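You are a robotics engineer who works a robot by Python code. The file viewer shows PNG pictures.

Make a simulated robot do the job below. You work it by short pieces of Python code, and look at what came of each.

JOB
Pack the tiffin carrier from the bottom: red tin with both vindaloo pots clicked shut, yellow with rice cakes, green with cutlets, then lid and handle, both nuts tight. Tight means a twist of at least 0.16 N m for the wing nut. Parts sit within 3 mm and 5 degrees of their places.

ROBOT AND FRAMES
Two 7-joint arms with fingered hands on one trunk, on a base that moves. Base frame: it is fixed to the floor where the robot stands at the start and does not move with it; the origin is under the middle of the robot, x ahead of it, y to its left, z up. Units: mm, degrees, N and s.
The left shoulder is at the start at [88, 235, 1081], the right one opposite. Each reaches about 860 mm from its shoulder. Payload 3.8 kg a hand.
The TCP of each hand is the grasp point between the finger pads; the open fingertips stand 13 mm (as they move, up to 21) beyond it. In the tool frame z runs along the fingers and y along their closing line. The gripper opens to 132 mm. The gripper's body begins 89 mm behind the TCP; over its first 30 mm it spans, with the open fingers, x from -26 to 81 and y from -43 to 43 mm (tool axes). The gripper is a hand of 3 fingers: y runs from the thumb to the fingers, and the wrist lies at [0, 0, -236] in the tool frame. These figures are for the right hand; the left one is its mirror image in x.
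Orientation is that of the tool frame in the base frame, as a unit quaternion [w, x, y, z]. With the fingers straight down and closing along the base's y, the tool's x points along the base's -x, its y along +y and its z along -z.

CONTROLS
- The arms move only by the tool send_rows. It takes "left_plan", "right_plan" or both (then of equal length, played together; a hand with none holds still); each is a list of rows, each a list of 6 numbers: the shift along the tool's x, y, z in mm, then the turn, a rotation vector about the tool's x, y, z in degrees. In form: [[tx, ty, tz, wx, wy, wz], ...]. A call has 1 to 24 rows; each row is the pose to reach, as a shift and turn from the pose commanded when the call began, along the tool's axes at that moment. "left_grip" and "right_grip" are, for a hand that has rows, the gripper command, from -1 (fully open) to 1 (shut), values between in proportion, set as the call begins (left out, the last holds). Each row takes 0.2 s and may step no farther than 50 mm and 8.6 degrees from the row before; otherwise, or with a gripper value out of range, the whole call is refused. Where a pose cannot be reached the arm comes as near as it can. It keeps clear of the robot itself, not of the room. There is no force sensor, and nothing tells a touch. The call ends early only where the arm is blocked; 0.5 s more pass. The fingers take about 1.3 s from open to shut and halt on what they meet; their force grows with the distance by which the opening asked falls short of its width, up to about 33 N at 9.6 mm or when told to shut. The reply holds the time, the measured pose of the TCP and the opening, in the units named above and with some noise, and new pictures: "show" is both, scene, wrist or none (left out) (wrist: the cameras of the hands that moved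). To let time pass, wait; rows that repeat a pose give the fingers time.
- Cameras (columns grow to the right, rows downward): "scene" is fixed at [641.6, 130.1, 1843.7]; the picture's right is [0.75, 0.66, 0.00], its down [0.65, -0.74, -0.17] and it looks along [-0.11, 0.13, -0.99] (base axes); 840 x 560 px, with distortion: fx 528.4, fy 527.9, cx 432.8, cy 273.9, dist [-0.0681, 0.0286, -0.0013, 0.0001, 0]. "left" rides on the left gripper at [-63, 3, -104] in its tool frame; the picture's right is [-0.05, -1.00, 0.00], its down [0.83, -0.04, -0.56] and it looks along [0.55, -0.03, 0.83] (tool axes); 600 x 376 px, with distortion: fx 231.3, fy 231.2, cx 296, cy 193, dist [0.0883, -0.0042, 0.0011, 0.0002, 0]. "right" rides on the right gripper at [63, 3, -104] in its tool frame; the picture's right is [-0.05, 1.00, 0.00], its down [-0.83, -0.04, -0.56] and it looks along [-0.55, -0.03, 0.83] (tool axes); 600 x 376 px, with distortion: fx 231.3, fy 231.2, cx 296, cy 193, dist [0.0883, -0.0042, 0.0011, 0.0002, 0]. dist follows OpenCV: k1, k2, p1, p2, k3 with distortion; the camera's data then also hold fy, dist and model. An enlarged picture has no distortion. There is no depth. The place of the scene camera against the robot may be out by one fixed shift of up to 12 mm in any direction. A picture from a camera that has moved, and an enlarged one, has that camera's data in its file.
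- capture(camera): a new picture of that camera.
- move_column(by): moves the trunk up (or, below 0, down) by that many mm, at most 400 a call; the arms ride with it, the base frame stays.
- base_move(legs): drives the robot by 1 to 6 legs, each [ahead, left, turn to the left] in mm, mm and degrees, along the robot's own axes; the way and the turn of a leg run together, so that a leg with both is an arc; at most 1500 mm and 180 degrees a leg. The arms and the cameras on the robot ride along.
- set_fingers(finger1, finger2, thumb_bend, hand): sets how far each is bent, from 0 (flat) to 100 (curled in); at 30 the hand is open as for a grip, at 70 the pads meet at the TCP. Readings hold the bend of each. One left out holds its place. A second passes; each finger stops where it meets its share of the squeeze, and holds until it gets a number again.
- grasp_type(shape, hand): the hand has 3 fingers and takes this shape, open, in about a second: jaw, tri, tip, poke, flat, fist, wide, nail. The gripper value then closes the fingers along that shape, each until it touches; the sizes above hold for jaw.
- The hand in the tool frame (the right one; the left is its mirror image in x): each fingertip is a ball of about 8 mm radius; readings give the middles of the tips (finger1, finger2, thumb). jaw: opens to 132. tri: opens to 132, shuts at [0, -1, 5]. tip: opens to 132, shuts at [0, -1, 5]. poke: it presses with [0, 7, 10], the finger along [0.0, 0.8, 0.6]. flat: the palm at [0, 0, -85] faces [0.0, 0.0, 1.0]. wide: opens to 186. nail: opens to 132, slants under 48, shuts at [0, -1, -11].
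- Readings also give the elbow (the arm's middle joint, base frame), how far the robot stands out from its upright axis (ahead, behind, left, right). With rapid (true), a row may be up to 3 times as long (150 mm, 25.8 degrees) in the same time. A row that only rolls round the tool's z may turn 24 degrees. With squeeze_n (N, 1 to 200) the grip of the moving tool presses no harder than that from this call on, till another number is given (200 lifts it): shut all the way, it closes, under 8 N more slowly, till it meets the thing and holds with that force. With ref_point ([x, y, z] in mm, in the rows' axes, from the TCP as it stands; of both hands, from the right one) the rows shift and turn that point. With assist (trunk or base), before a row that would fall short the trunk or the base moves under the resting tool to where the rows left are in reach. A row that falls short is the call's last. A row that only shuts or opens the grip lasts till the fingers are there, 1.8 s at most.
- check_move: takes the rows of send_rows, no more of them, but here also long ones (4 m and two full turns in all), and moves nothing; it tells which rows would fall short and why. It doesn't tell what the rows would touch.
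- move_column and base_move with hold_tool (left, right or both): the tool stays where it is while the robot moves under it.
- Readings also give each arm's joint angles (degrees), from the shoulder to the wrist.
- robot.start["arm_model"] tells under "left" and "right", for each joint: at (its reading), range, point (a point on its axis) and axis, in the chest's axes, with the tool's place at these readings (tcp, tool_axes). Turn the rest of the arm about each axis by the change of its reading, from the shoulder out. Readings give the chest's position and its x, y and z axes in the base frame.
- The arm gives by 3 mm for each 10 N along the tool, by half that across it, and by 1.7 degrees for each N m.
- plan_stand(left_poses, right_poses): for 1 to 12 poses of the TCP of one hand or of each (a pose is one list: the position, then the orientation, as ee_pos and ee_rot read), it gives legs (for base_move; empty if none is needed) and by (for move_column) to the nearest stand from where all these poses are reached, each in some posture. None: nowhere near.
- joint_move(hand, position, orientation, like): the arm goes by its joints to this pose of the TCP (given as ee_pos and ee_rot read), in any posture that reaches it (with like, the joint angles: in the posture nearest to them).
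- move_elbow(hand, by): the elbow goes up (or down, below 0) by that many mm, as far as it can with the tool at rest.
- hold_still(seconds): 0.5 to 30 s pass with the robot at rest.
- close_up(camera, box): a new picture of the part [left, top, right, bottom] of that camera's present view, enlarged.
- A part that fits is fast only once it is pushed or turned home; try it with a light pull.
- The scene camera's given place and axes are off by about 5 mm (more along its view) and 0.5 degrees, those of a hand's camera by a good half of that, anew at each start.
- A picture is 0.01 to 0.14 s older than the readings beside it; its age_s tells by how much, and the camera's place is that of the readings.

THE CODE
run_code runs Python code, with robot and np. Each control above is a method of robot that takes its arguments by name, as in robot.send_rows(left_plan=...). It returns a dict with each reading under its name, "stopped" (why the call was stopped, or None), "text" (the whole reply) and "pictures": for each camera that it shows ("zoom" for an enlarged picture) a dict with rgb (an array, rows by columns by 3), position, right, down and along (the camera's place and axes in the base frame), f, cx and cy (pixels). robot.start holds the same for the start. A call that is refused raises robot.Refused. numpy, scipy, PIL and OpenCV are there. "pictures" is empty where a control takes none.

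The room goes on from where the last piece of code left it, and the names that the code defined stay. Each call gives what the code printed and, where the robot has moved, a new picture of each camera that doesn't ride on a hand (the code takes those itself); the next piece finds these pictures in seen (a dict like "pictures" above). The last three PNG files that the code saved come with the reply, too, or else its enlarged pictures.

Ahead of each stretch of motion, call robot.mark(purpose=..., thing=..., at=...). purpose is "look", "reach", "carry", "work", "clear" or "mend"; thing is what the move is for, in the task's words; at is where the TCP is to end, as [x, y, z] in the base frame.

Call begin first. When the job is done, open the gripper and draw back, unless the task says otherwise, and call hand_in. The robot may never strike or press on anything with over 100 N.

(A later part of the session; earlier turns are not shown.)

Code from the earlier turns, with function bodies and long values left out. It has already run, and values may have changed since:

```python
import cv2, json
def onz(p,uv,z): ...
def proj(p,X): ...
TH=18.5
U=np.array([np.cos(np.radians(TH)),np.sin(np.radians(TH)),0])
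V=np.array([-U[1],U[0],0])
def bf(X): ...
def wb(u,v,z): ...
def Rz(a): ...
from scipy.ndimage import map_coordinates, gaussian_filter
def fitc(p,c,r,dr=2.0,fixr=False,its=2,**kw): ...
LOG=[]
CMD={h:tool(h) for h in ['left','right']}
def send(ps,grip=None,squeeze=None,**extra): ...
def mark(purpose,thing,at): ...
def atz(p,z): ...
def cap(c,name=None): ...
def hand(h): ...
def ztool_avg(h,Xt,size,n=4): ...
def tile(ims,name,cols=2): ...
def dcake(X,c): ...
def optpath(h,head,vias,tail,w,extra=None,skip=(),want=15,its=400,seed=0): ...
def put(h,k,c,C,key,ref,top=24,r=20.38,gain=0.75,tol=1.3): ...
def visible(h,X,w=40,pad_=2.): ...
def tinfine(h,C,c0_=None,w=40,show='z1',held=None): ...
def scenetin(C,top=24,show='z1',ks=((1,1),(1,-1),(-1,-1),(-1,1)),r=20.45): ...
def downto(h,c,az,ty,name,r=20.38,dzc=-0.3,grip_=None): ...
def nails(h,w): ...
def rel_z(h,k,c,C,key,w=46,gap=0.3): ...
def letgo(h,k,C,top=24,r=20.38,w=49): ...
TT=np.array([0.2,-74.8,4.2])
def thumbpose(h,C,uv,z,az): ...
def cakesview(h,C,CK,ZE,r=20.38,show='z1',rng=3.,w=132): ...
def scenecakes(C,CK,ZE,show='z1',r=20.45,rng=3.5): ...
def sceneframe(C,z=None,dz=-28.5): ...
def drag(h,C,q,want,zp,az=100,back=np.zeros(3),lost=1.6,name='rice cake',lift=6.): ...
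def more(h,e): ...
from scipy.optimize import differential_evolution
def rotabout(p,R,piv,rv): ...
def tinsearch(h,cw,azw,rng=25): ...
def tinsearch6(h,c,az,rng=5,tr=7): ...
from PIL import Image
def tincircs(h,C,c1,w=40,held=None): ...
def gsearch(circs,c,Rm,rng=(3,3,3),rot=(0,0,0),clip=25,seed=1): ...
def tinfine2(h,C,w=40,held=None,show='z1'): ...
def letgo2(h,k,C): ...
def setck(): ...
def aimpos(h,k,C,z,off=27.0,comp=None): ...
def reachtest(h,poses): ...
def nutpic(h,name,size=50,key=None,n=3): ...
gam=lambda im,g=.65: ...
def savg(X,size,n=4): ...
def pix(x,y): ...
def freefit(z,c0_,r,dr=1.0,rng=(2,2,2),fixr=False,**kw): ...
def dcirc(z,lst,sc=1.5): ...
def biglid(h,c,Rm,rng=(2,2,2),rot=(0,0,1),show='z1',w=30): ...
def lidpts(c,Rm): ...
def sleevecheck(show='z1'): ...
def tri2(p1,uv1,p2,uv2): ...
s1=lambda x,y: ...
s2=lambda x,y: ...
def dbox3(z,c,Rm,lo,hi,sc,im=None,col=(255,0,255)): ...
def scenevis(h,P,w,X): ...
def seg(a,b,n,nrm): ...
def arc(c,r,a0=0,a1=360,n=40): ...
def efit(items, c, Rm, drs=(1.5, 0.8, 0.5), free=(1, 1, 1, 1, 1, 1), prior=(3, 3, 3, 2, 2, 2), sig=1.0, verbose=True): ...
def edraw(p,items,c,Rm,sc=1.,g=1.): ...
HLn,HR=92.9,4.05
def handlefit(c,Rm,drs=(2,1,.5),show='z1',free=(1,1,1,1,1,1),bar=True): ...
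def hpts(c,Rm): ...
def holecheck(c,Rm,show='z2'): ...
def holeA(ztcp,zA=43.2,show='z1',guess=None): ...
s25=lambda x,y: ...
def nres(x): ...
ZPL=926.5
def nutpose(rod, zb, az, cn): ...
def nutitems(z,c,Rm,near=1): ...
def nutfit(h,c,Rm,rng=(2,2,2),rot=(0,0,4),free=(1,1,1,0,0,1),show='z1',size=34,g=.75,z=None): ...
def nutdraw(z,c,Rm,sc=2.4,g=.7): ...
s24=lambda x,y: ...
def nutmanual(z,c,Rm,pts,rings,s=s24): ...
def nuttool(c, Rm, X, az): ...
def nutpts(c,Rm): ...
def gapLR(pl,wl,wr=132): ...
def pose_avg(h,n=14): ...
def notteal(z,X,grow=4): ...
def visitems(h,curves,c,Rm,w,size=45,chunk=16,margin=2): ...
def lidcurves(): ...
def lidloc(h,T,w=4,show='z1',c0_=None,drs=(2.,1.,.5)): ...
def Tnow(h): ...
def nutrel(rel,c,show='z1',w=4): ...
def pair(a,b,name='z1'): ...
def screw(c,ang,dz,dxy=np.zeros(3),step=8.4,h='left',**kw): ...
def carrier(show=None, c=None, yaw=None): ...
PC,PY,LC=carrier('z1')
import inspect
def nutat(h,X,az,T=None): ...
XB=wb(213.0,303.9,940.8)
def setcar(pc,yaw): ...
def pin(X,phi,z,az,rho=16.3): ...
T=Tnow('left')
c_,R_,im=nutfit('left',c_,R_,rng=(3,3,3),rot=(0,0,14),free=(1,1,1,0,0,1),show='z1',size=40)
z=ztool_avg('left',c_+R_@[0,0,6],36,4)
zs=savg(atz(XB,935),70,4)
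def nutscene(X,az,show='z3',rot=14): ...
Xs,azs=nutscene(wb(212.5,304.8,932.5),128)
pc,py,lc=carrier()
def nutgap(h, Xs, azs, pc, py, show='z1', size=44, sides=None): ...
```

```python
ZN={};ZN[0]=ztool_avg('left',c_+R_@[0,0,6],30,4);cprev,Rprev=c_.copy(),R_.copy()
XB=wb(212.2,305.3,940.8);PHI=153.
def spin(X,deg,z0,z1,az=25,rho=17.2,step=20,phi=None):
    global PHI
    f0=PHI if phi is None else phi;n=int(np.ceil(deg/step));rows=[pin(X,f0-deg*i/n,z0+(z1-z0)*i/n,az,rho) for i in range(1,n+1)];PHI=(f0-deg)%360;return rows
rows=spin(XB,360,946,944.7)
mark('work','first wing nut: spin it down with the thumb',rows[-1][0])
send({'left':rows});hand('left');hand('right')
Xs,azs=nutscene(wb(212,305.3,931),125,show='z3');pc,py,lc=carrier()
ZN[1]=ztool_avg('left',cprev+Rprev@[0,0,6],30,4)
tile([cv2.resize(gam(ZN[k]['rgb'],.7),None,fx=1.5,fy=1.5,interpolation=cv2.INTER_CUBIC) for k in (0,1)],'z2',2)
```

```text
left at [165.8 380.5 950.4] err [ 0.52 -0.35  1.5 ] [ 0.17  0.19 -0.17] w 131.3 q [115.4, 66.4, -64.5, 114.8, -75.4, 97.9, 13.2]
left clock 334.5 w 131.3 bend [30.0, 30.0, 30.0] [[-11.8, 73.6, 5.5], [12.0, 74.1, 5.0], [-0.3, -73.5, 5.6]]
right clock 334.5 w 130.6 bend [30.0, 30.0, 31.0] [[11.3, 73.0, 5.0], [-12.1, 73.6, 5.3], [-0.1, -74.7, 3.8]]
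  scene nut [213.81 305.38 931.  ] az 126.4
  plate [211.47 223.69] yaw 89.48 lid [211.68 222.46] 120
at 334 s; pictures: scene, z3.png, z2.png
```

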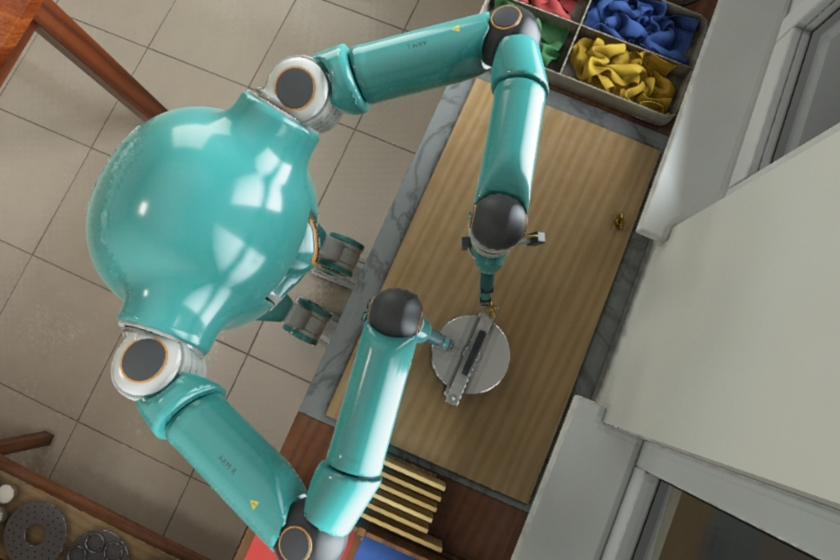

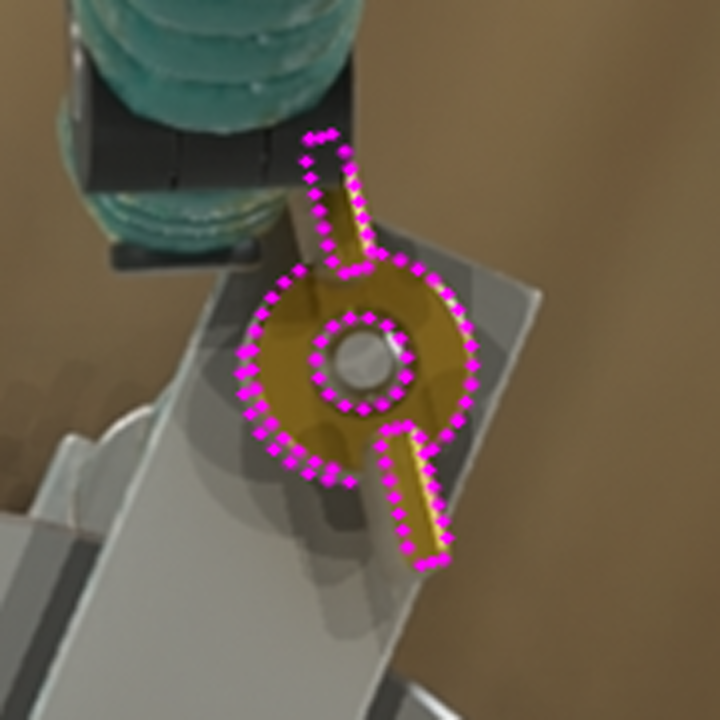

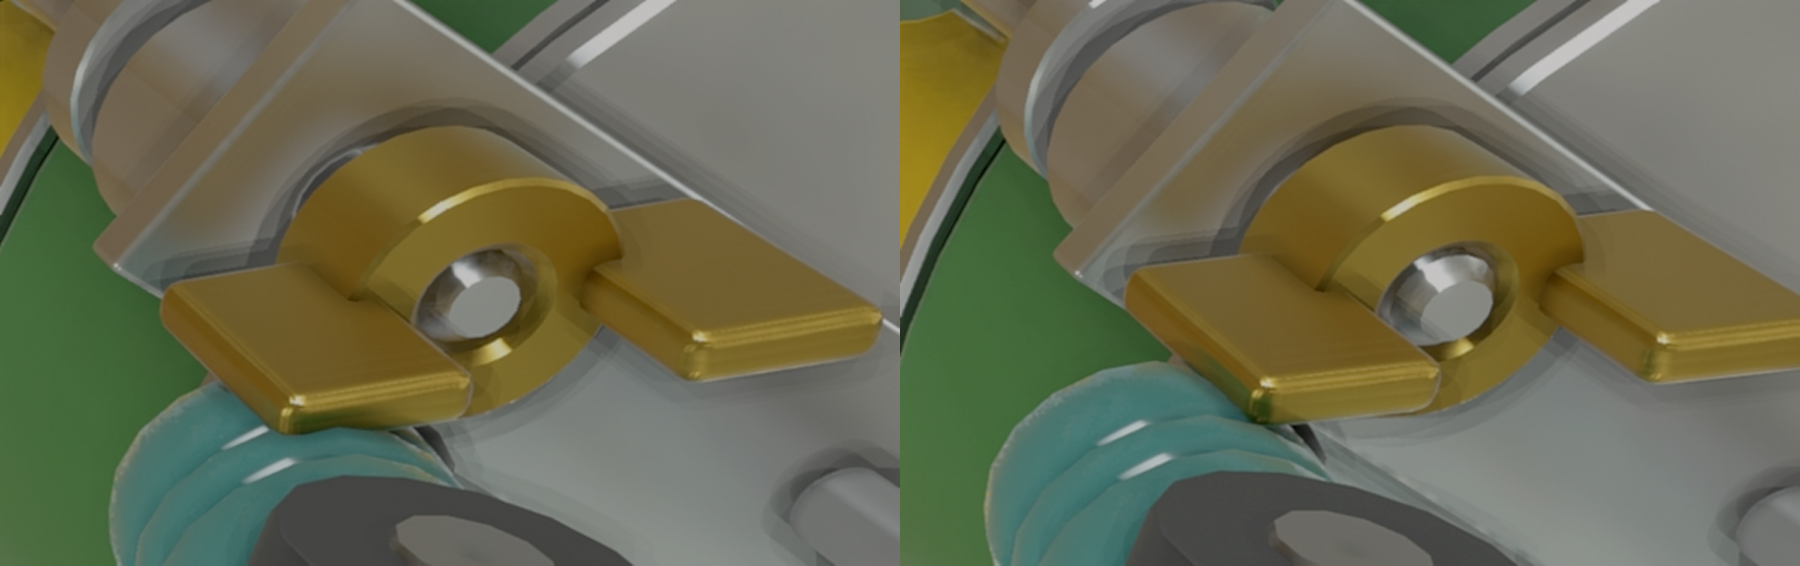

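```python
def carrier(show=None,c=None,yaw=None):
    global PC,PY,LC
    c=atz(PC,ZPL) if c is None else c;yaw=PY if yaw is None else yaw;z=savg(c,215,3);it=[]
    for s in (1,-1):
        it.append((z,*seg((s*HLn,-9,0),(s*HLn,9,0),16,(s,0,0)),0))
        for sy in (1,-1): it.append((z,*seg((s*70,sy*11,0),(s*91,sy*11,0),20,(0,sy,0)),0));it.append((z,*seg((s*45,sy*11,0),(s*64,sy*11,0),8,(0,sy,0)),0))
    Rw=Rz(TH+yaw);it=[(q[0],q[1][k],q[2][k],0) for q in it for k in [notteal(z,c+q[1]@Rw.T)] if k.sum()>3]
    G=np.minimum(np.sqrt(sum((q**2).sum(2) for q in np.gradient(gaussian_filter(z['rgb'].astype(float),(1.2,1.2,0)),axis=(0,1)))),12);P=np.vstack([q[1] for q in it])
    def f(x): uv=proj(z,c+[x[0],x[1],0]+P@Rz(TH+yaw+x[2]).T);return -map_coordinates(G,[uv[:,1],uv[:,0]],order=1).mean()
    x=differential_evolution(f,[(-5,5),(-5,5),(-4,4)],seed=1,popsize=30,maxiter=150,tol=1e-5,polish=False).x
    c1,R1=efit(it,c+[x[0],x[1],0],Rz(TH+yaw+x[2]),(.9,.6),free=(1,1,0,0,0,1),verbose=False);yw=np.degrees(np.arctan2(R1[1,0],R1[0,0]))-TH
    f_=fitc(z,atz(c1,909.7),68,2.2,its=3,n=200,fixr=True);print('  plate',bf(c1)[:2],'yaw',round(yw,2),'lid',bf(f_['c'])[:2],f_['n'],'holes',bf(c1+82*R1[:,0])[:2],bf(c1-82*R1[:,0])[:2])
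    if show: Image.fromarray(edraw(z,it,c1,R1,1.5)).save(show+'.png')
    PC,PY,LC=c1,yw,f_['c'];return c1,yw,f_['c']
pc,py,lc=carrier('z2')
def nutgap(h,Xs,azs,pc,py,show='z1',size=48,e=.2):
    T=Tnow(h);s=1 if (Xs-pc)@V>0 else -1;c,Rw=nutat(h,atz(pc,ZPL),py,T);cn,Rn=nutat(h,Xs,azs,T);z=ztool_avg(h,cn+Rn@[0,0,3],size,4)
    rgb=gaussian_filter(z['rgb'].astype(float),(1,1,0));bad=gaussian_filter((((rgb[...,1]>rgb[...,0]+3)&(rgb[...,2]>rgb[...,0]-3))|((rgb[...,0]+rgb[...,1]-2*rgb[...,2])/(rgb.sum(2)+1)>.5))*1.,4)>.05
    cand=[seg((s*(HLn-e),-10,0),(s*(HLn-e),10,0),40,(s,0,0))]+[seg((s*66,sy*(11-e),0),(s*92,sy*(11-e),0),40,(0,sy,0)) for sy in (1,-1)]
    g=z['rgb'].astype(float).mean(2);G=np.sqrt(np.clip(gaussian_filter(g,1.2)-gaussian_filter(g,3.5),0,None))*(~bad);P=np.vstack([q[0] for q in cand])
    def f(x): uv=proj(z,c+(P+[x[0],x[1],0])@Rw.T);return -map_coordinates(G,[uv[:,1],uv[:,0]],order=1).mean()
    _,a,b=min((f((a,b)),a,b) for a in np.arange(-3,3.01,.07) for b in np.arange(-3,3.01,.07));c1=c+Rw@[a,b,0];sh=c1-c
    im0=edraw(z,[(z,*q,0) for q in cand],c1,Rw,1.5,.75)
    c2,R2,im=nutfit(h,cn+sh,Rn,rng=(2,2,2.5),rot=(0,0,4),show=None,z=z);o=np.array(z['position']);d=c2+R2@[0,0,10]-o;up=Rn[:,2];X0=cn+sh
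    t=np.linalg.lstsq(np.c_[d,-up],X0-o,rcond=None)[0];res=o+d*t[0]-X0-up*t[1];zb=Xs[2]+t[1]-10*t[0]
    print('  plate shift (board)',(Rz(-TH)@T[1]@sh).round(2),'scale',round(t[0],3),'miss',round(np.linalg.norm(res),2),'nut base z',round(zb,2),'gap',round(zb-ZPL,2))
    if show: tile([im0,im],show,2)
    return zb
zb=nutgap('left',Xs,azs,pc,py)
```

```text
plate [212.24 223.76] yaw 88.92 lid [211.67 222.6 ] 118 holes [213.79 305.75] [210.69 141.78]
  nut in tool [-13.43 -86.84  17.38] up [0.001, 0.003, -1.0] x az 80.2 | board [214.32 307.96 931.52] az 124.8 up [-0.002, 0.002, 1.0] score 2.58
  plate shift (board) [ 0.75 -0.28  0.  ] scale 1.02 miss 0.12 nut base z 931.35 gap 4.85
at 334 s; pictures: z2.png, z1.png
```

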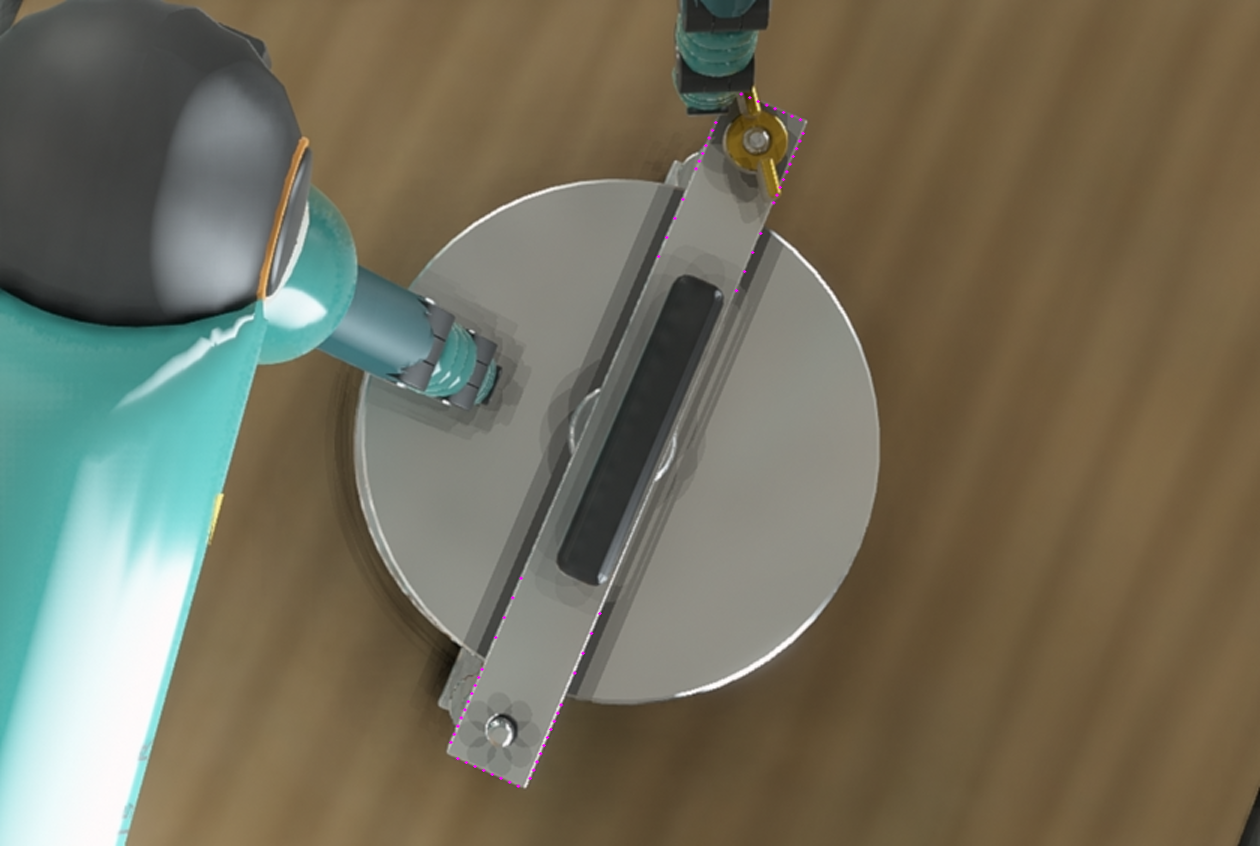

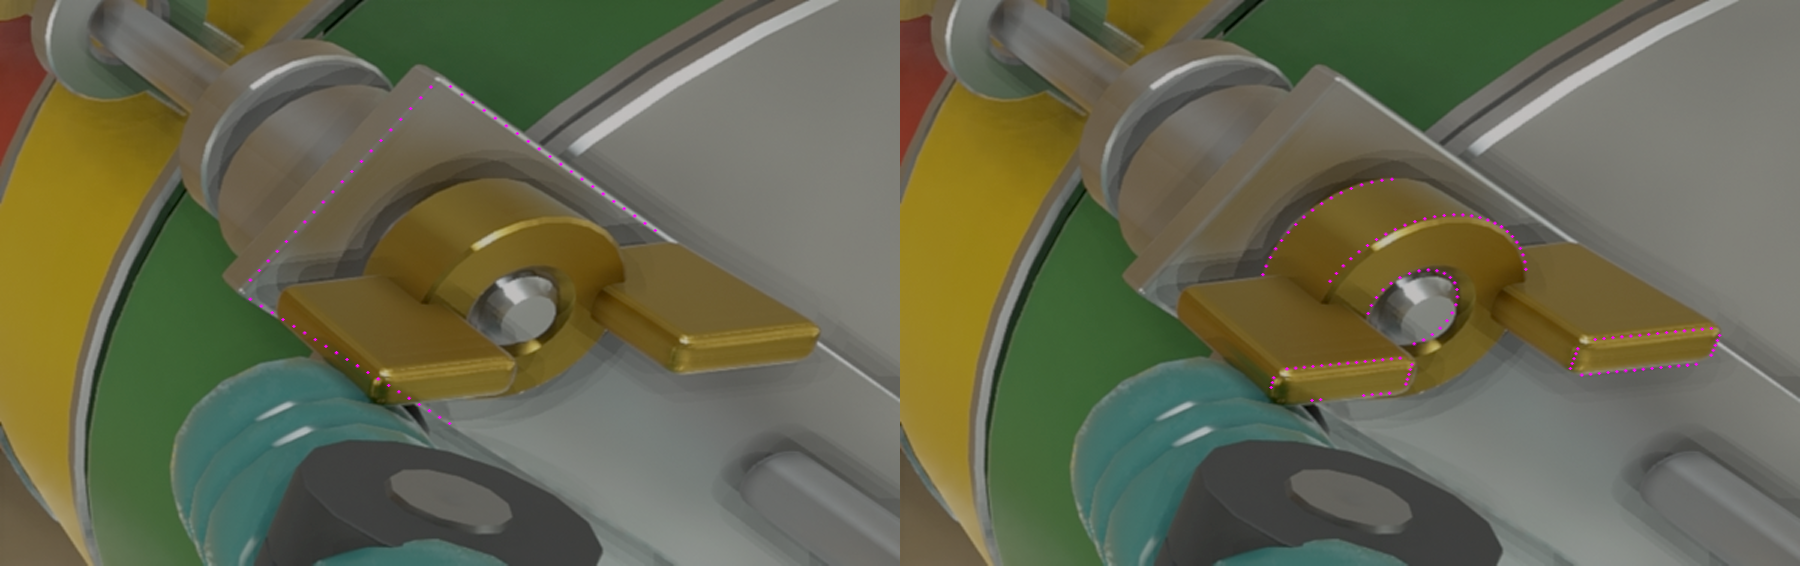

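```python
XB=wb(212.8,304.8,940.8)
rows=spin(XB,1080,944.7,941.5,rho=17.0,step=22.5)
mark('work','first wing nut: spin it down with the thumb',rows[-1][0])
send({'left':rows});hand('left');hand('right')
Xs,azs=nutscene(wb(213,305.3,928),125,show='z3');pc,py,lc=carrier('z2');zb=nutgap('left',Xs,azs,pc,py)
```

```text
left at [164.3 378.2 943.8] err [-1.11 -2.64 -1.9 ] [ 0.06  0.15 -0.17] w 131.4 q [114.2, 65.9, -64.4, 114.9, -76.4, 97.6, 13.4]
left clock 345.1 w 131.4 bend [30.0, 30.0, 30.0] [[-11.8, 73.6, 5.5], [12.0, 74.1, 5.0], [0.5, -70.0, 7.1]]
right clock 345.1 w 131.9 bend [30.0, 30.0, 30.0] [[11.3, 73.0, 5.0], [-12.1, 73.6, 5.3], [-0.1, -74.7, 3.8]]
  scene nut [217.08 303.54 928.  ] az 131.0
  plate [212.7  221.36] yaw 86.94 lid [212.47 220.8 ] 117 holes [217.08 303.25] [208.32 139.48]
  nut in tool [-15.98 -89.6   13.86] up [0.001, 0.002, -1.0] x az 68.2 | board [218.57 305.94 931.84] az 136.8 up [-0.002, 0.002, 1.0] score 1.8
  plate shift (board) [-0.21  0.23 -0.  ] scale 1.002 miss 0.39 nut base z 929.88 gap 3.38
at 345 s; pictures: scene, z3.png, z2.png, z1.png
```

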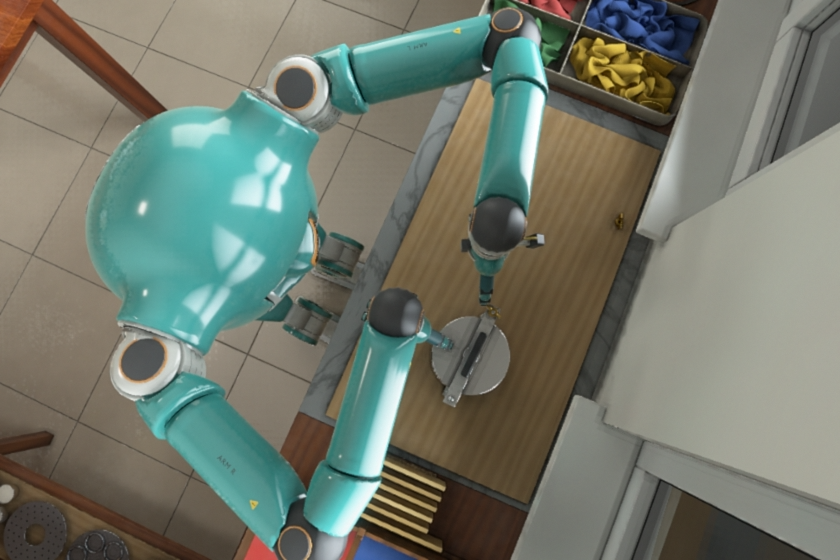

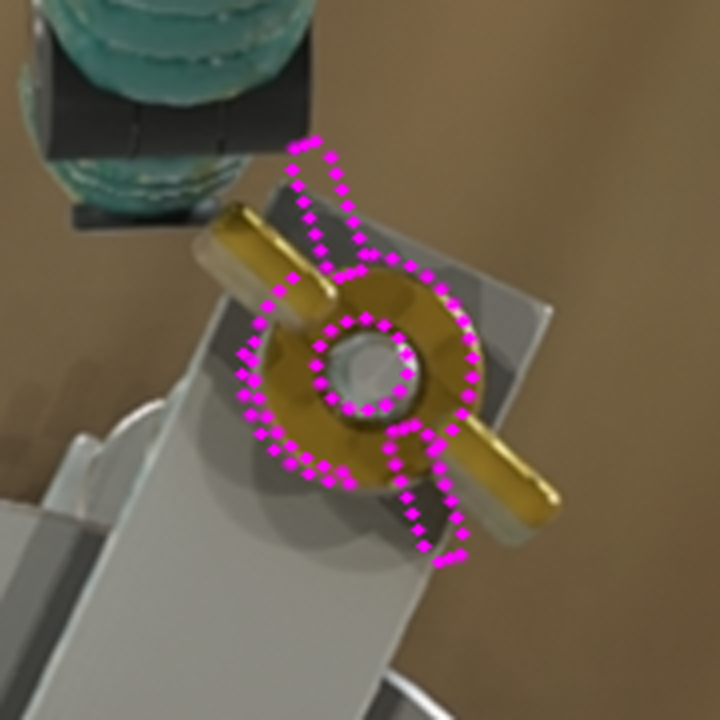

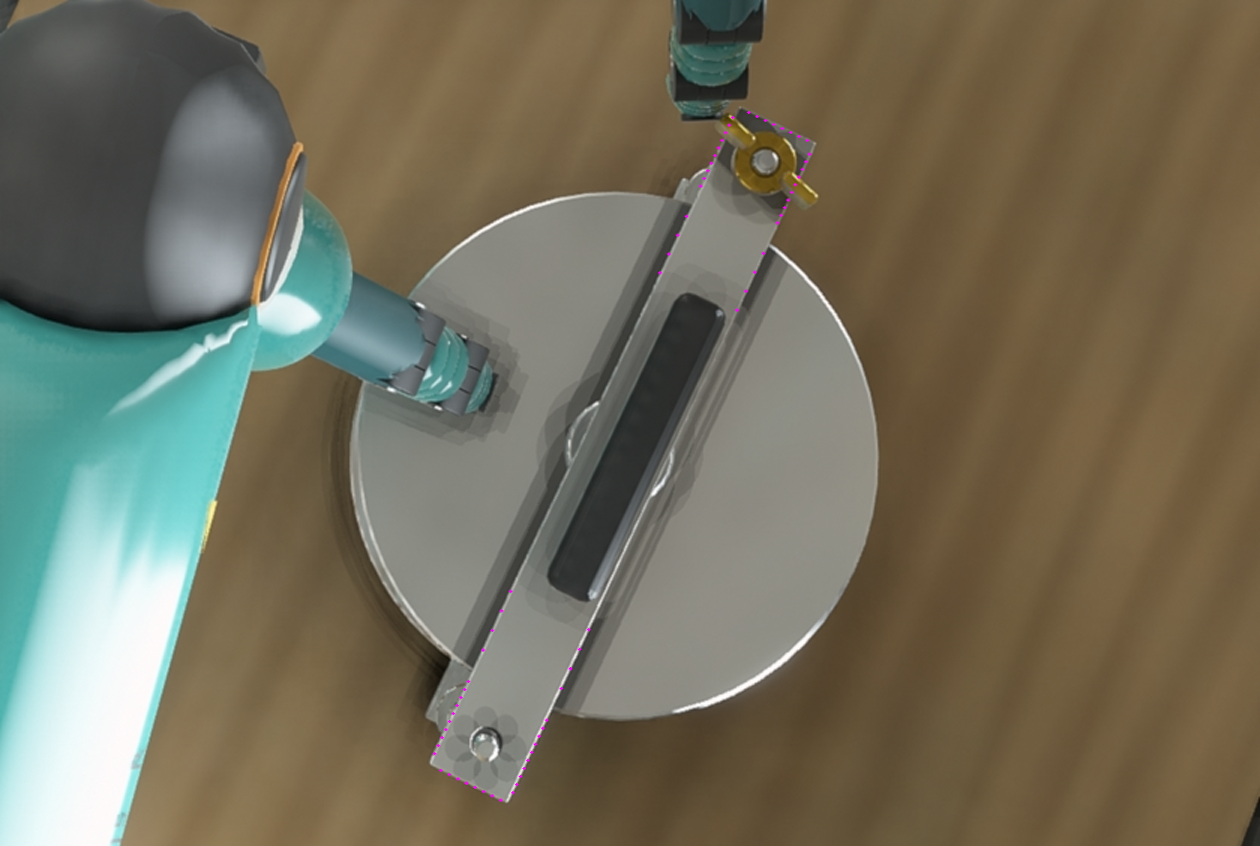

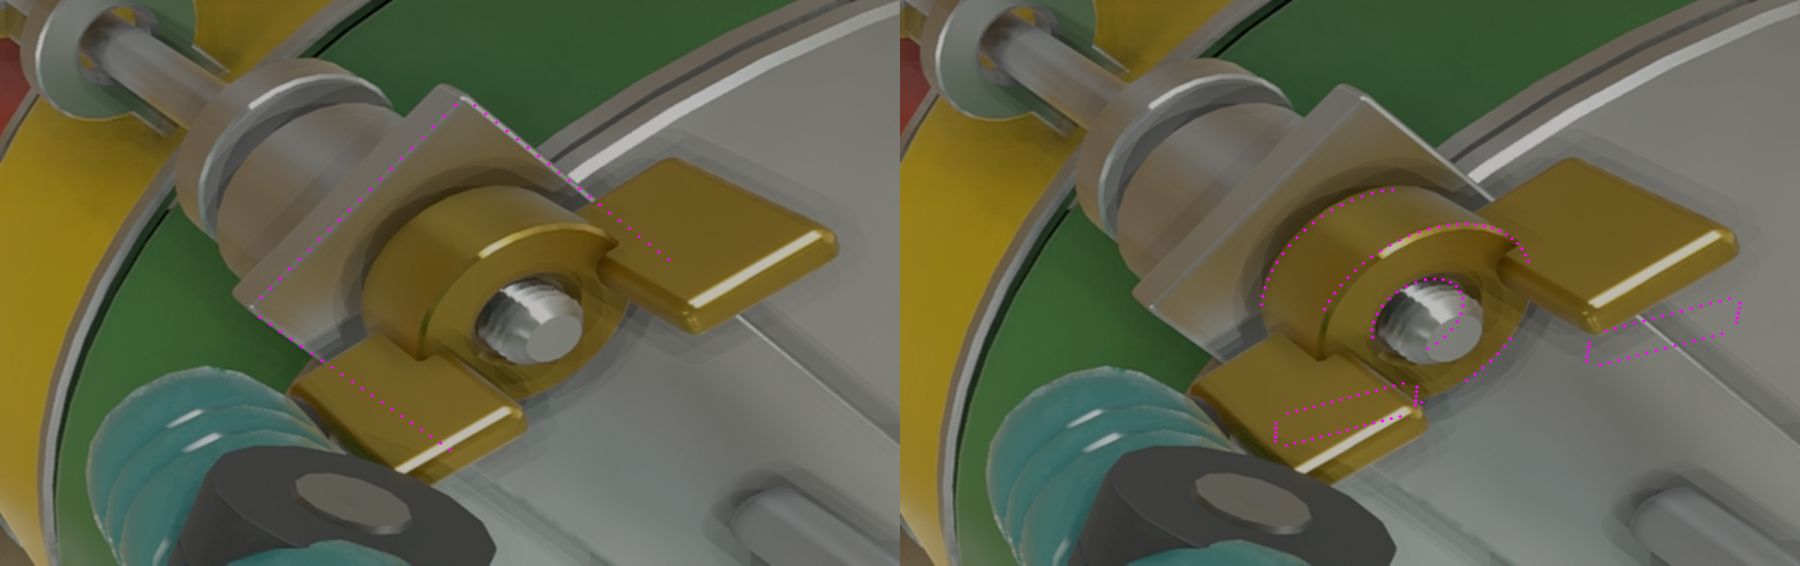

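```python
Xs,azs=nutscene(wb(217.5,303.0,928.5),156,show='z3');zb=nutgap('left',Xs,azs,pc,py)
T=Tnow('left');cn,Rn=nutat('left',atz(Xs,zb),azs,T)
z=ztool_avg('left',cn+Rn@[0,0,9],20,6);Image.fromarray(cv2.resize(gam(z['rgb'],.8),None,fx=2,fy=2,interpolation=cv2.INTER_CUBIC)).save('z2.png')
for r in LOG[-4:]: print(r['clock'],r['left_fingertips'],r['left_ee_pos'],r['right_ee_pos'])
```

```text
scene nut [218.08 302.77 928.5 ] az 158.4
  nut in tool [-15.86 -90.38  14.6 ] up [0.001, 0.002, -1.0] x az 43.1 | board [218.79 305.19 931.1 ] az -198.1 up [-0.002, 0.002, 1.0] score 2.51
  plate shift (board) [-0.14  0.23  0.  ] scale 1.002 miss 0.46 nut base z 929.14 gap 2.64
330.4 [[-11.8, 73.6, 5.5], [12.0, 74.1, 5.0], [-0.2, -73.8, 5.0]] [585.5, 322.9, 949.7] [563.2, 151.0, 922.3]
334.5 [[-11.8, 73.6, 5.5], [12.0, 74.1, 5.0], [-0.3, -73.5, 5.6]] [584.2, 326.0, 950.4] [563.3, 152.1, 922.5]
339.8 [[-11.8, 73.6, 5.5], [12.0, 74.1, 5.0], [-0.6, -78.9, 2.1]] [618.3, 322.3, 948.2] [563.5, 152.2, 922.8]
345.1 [[-11.8, 73.6, 5.5], [12.0, 74.1, 5.0], [0.5, -70.0, 7.1]] [583.5, 323.4, 943.8] [563.1, 152.1, 922.8]
at 345 s; pictures: z3.png, z1.png, z2.png
```

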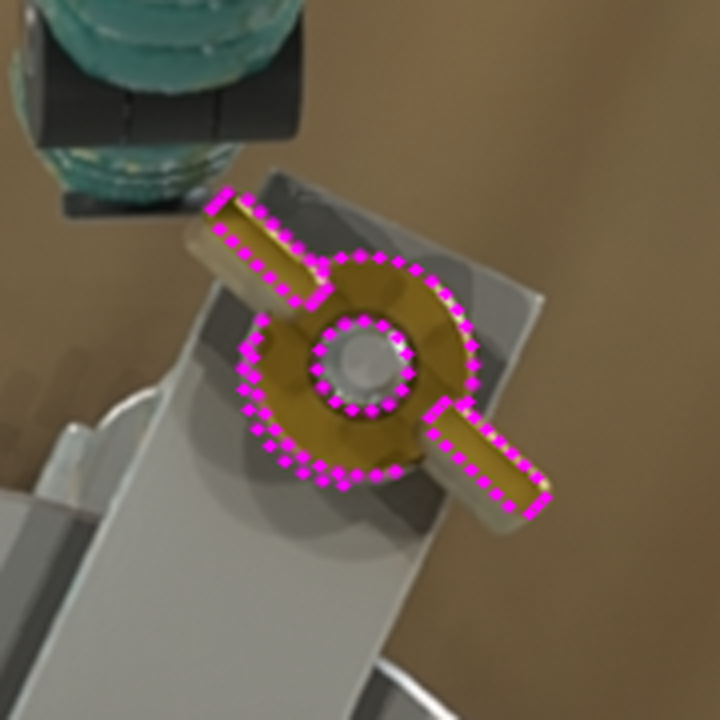

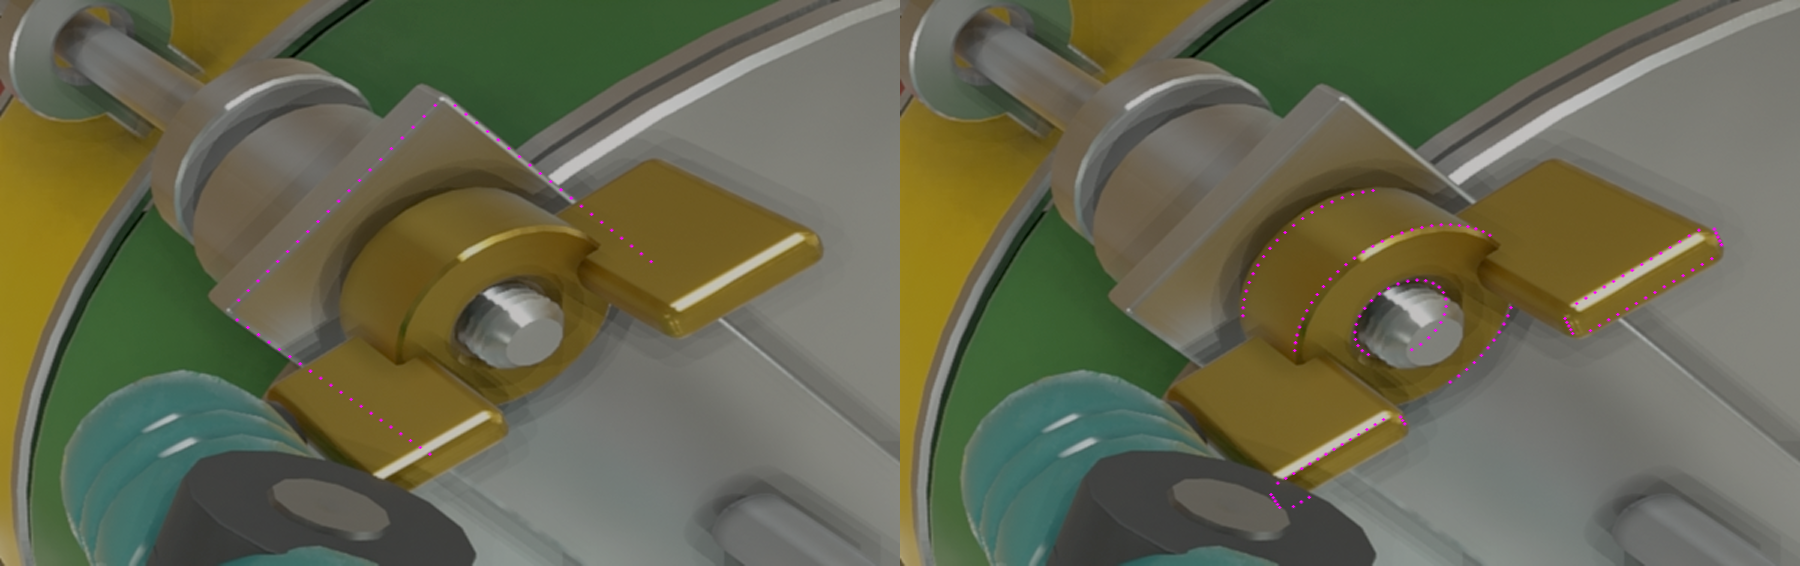

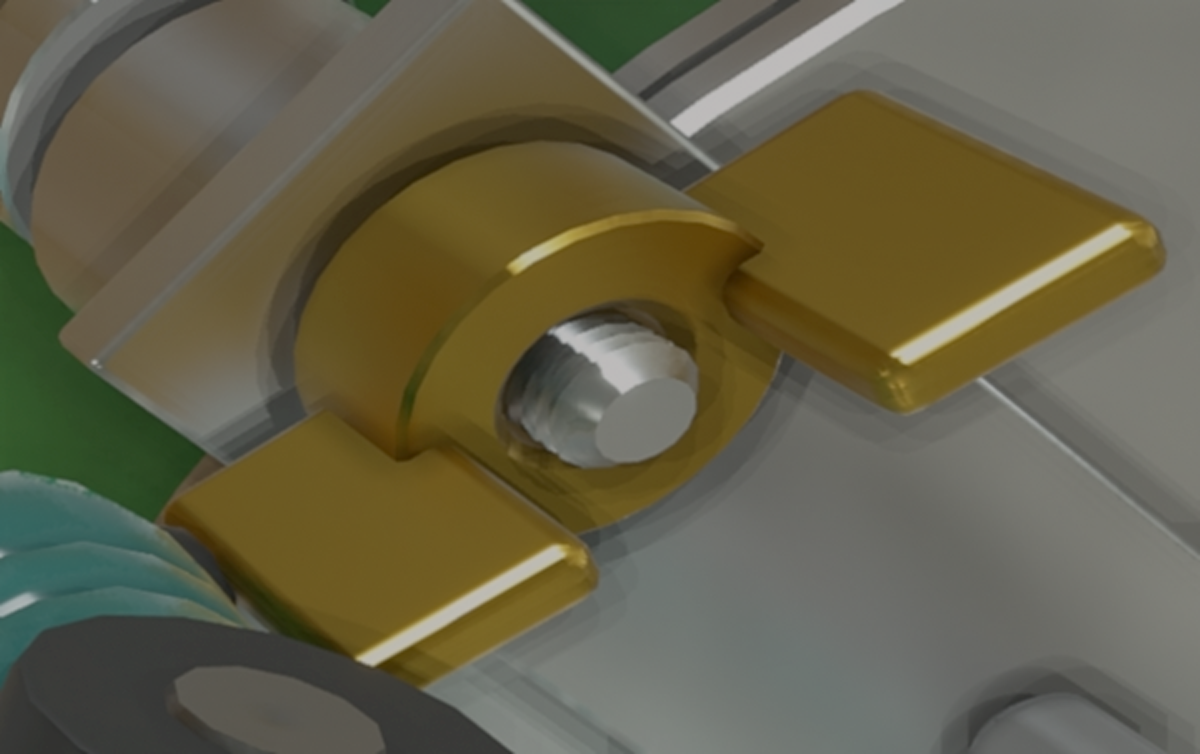

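```python
ZN[2]=z
def protr(z,c,Rm,rng=(3,3,3),rot=8):
    c,Rm,im=nutfit('left',c,Rm,rng=rng,rot=(0,0,rot),show=None,z=z)
    G=np.sqrt(sum((q**2).sum(2) for q in np.gradient(gaussian_filter(z['rgb'].astype(float),(1.2,1.2,0)),axis=(0,1))));G=np.sqrt(np.minimum(G,6))
    best=[]
    for r in (1.6,1.7,1.8,1.9,2.):
        P=arc((0,0,0),r,0,360,60)[0]
        for h in np.arange(7,16,.05):
            for dx in (-.3,-.15,0,.15,.3):
                o_=Rm.T@(np.array(z['position'])-c);l=np.array([-o_[1],o_[0],0]);l/=np.linalg.norm(l)
                uv=proj(z,c+(P+[0,0,h]+dx*l)@Rm.T);best.append((map_coordinates(G,[uv[:,1],uv[:,0]],order=1).mean(),r,h,dx,l))
    s,r,h,dx,l=max(best,key=lambda q:q[0]);print('  rod top above nut base',round(h,2),'r',r,'dx',dx,'score',round(s,2))
    return h,edraw(z,[(0,arc((0,0,h)+dx*l,r,0,360,40)[0])]+nutitems(z,c,Rm),c,Rm,1.5,.75)
def rzt(x): return np.array([[np.cos(np.radians(x)),np.sin(np.radians(x)),0],[np.sin(np.radians(x)),-np.cos(np.radians(x)),0],[0,0,-1.]])
o=[protr(ZN[0],np.array([-13.6,-82.6,16.5]),rzt(76),(1,1,1),3),protr(ZN[1],np.array([-13.43,-86.84,17.38]),rzt(80.2),(1,1,1),3),protr(ZN[2],np.array([-15.86,-90.38,14.6]),rzt(43.1),(1,1,1),3)]
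zt=ztool_avg('left',np.array([-4,-76,8.]),40,5);tile([q[1] for q in o]+[cv2.resize(gam(zt['rgb'],.55),None,fx=1.5,fy=1.5,interpolation=cv2.INTER_CUBIC)],'z1',2)
```

```text
nut in tool [-13.14 -83.11  17.01] up [0.0, -0.0, -1.0] x az 76.9 | board [213.26 310.62 928.69] az 128.1 up [0.0, -0.0, 1.0] score 2.47
  rod top above nut base 8.55 r 2.0 dx 0 score 2.45
  nut in tool [-13.3  -86.98  17.59] up [-0.0, -0.0, -1.0] x az 80.2 | board [215.03 307.19 928.11] az 124.8 up [0.0, -0.0, 1.0] score 2.48
  rod top above nut base 9.55 r 1.9 dx -0.3 score 2.41
  nut in tool [-16.25 -89.43  13.73] up [0.0, -0.0, -1.0] x az 45.7 | board [218.74 306.21 931.97] az 159.3 up [-0.0, -0.0, 1.0] score 2.43
  rod top above nut base 11.95 r 2.0 dx 0 score 2.44
at 345 s; pictures: z1.png
```

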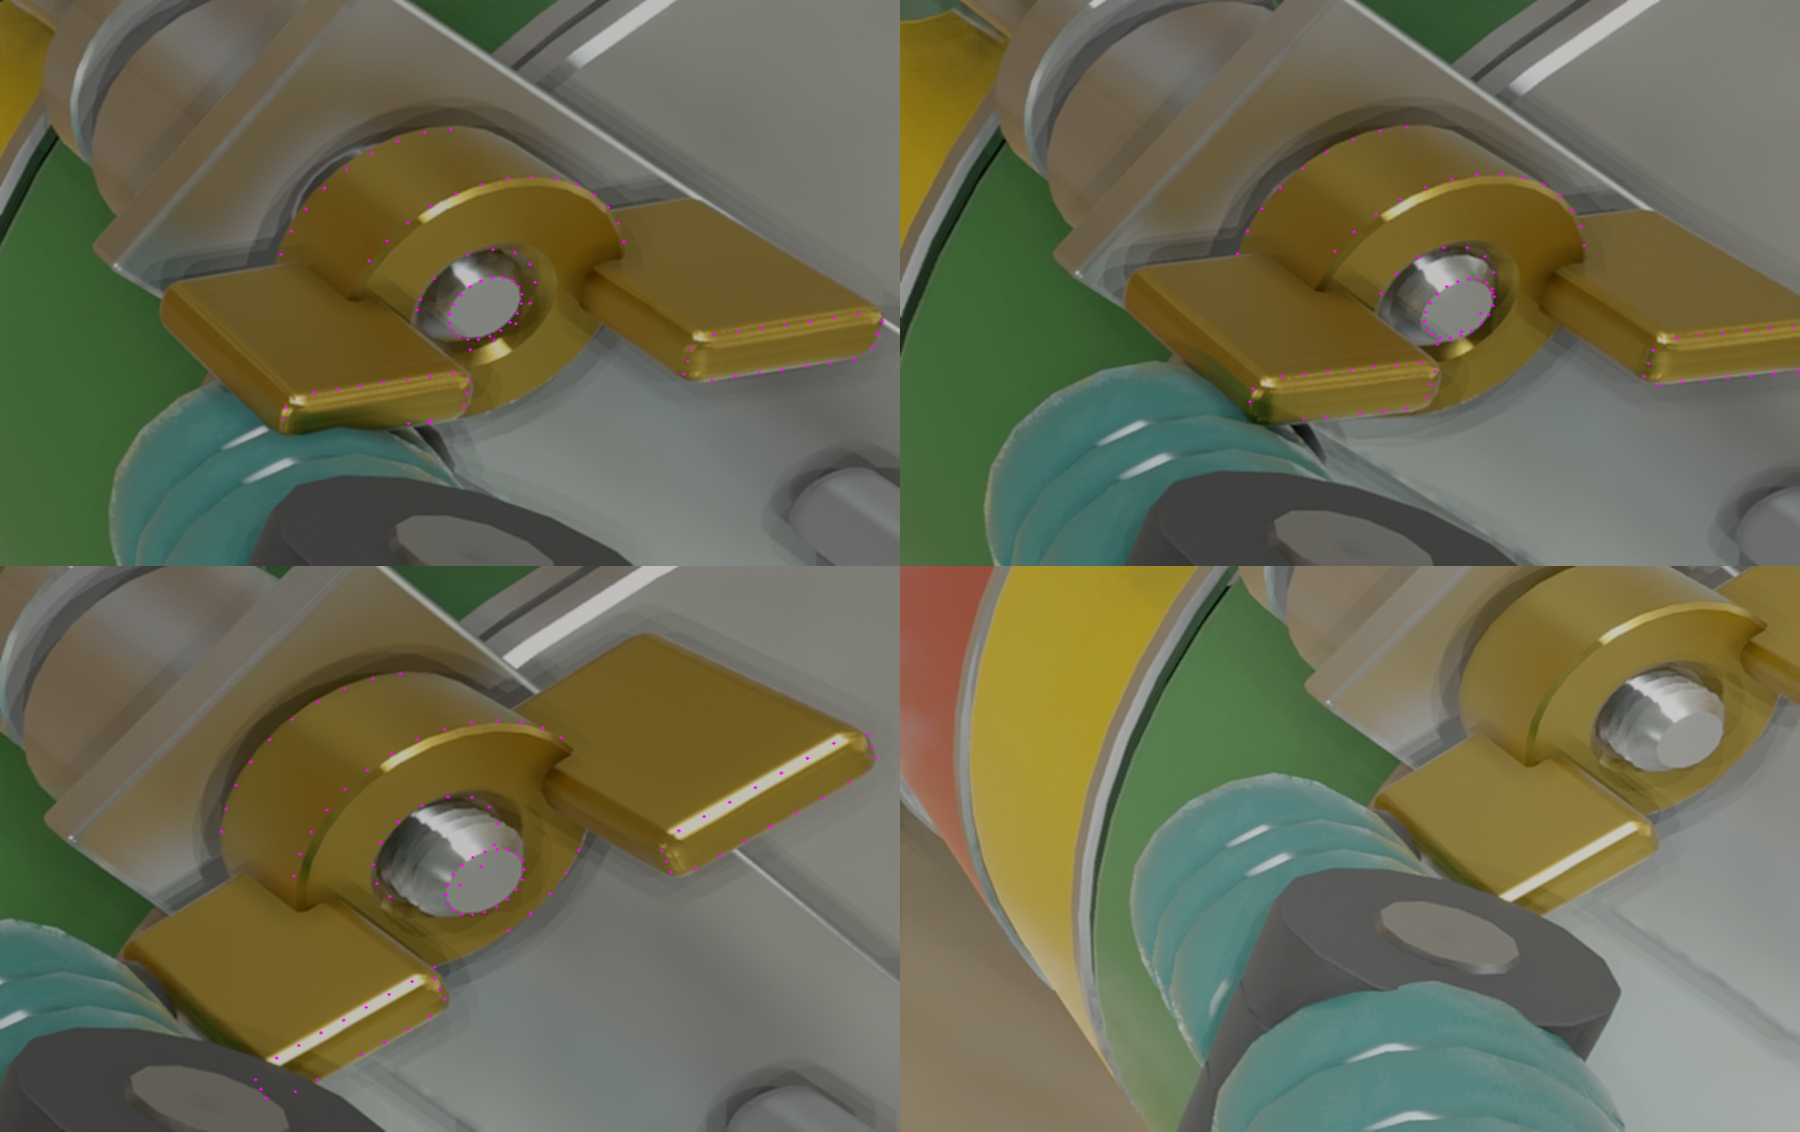

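```python
XB=wb(217.8,302.9,940.8)
p0,R0=CMD['left'];b=p0+R0@TT-XB;print('ball now',np.degrees(np.arctan2(b@V,b@U)),np.hypot(b@U,b@V))
rows=[pin(XB,f,z_,25,r) for f,z_,r in((160,943,26),(180,944.5,25),(198,945,21),(207,945,17))];PHI=207.
pr,Rr_=CMD['right'];R1=[(pr-[0,0,d],Rr_) for d in (0,.7,1.5,2)]
mark('mend','first wing nut: thumb back behind the wing',rows[-1][0])
send({'left':rows,'right':R1});hand('left');hand('right')
Xs,azs=nutscene(wb(217.5,303.0,929),158,show='z3',rot=25);pc,py,lc=carrier('z2');cap('left','l')
```

```text
ball now 154.4810990567067 22.325073245013005
left at [171.4 362.7 949.7] err [ 0.25 -0.29  0.5 ] [-0.08  0.21 -0.07] w 132.0 q [115.4, 62.8, -64.5, 112.2, -76.6, 98.4, 14.2]
right at [ 91.  222.6 921.3] err [0.08 0.93 2.37] [ 0.44 -0.79 -0.08] w 131.9 q [121.3, 47.7, -70.5, 119.9, 102.0, -91.5, -82.3]
left clock 346.4 w 132.0 bend [30.0, 30.0, 30.0] [[-11.8, 73.6, 5.5], [12.0, 74.1, 5.0], [0.1, -75.2, 3.9]]
right clock 346.4 w 131.9 bend [30.0, 30.0, 30.0] [[11.3, 73.0, 5.0], [-12.1, 73.6, 5.3], [-0.1, -76.2, 4.6]]
  scene nut [218.03 302.83 929.  ] az 157.0
  plate [212.65 221.4 ] yaw 86.97 lid [212.46 220.89] 116 holes [216.98 303.28] [208.32 139.51]
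at 346 s; pictures: scene, z3.png, z2.png, l.png
```

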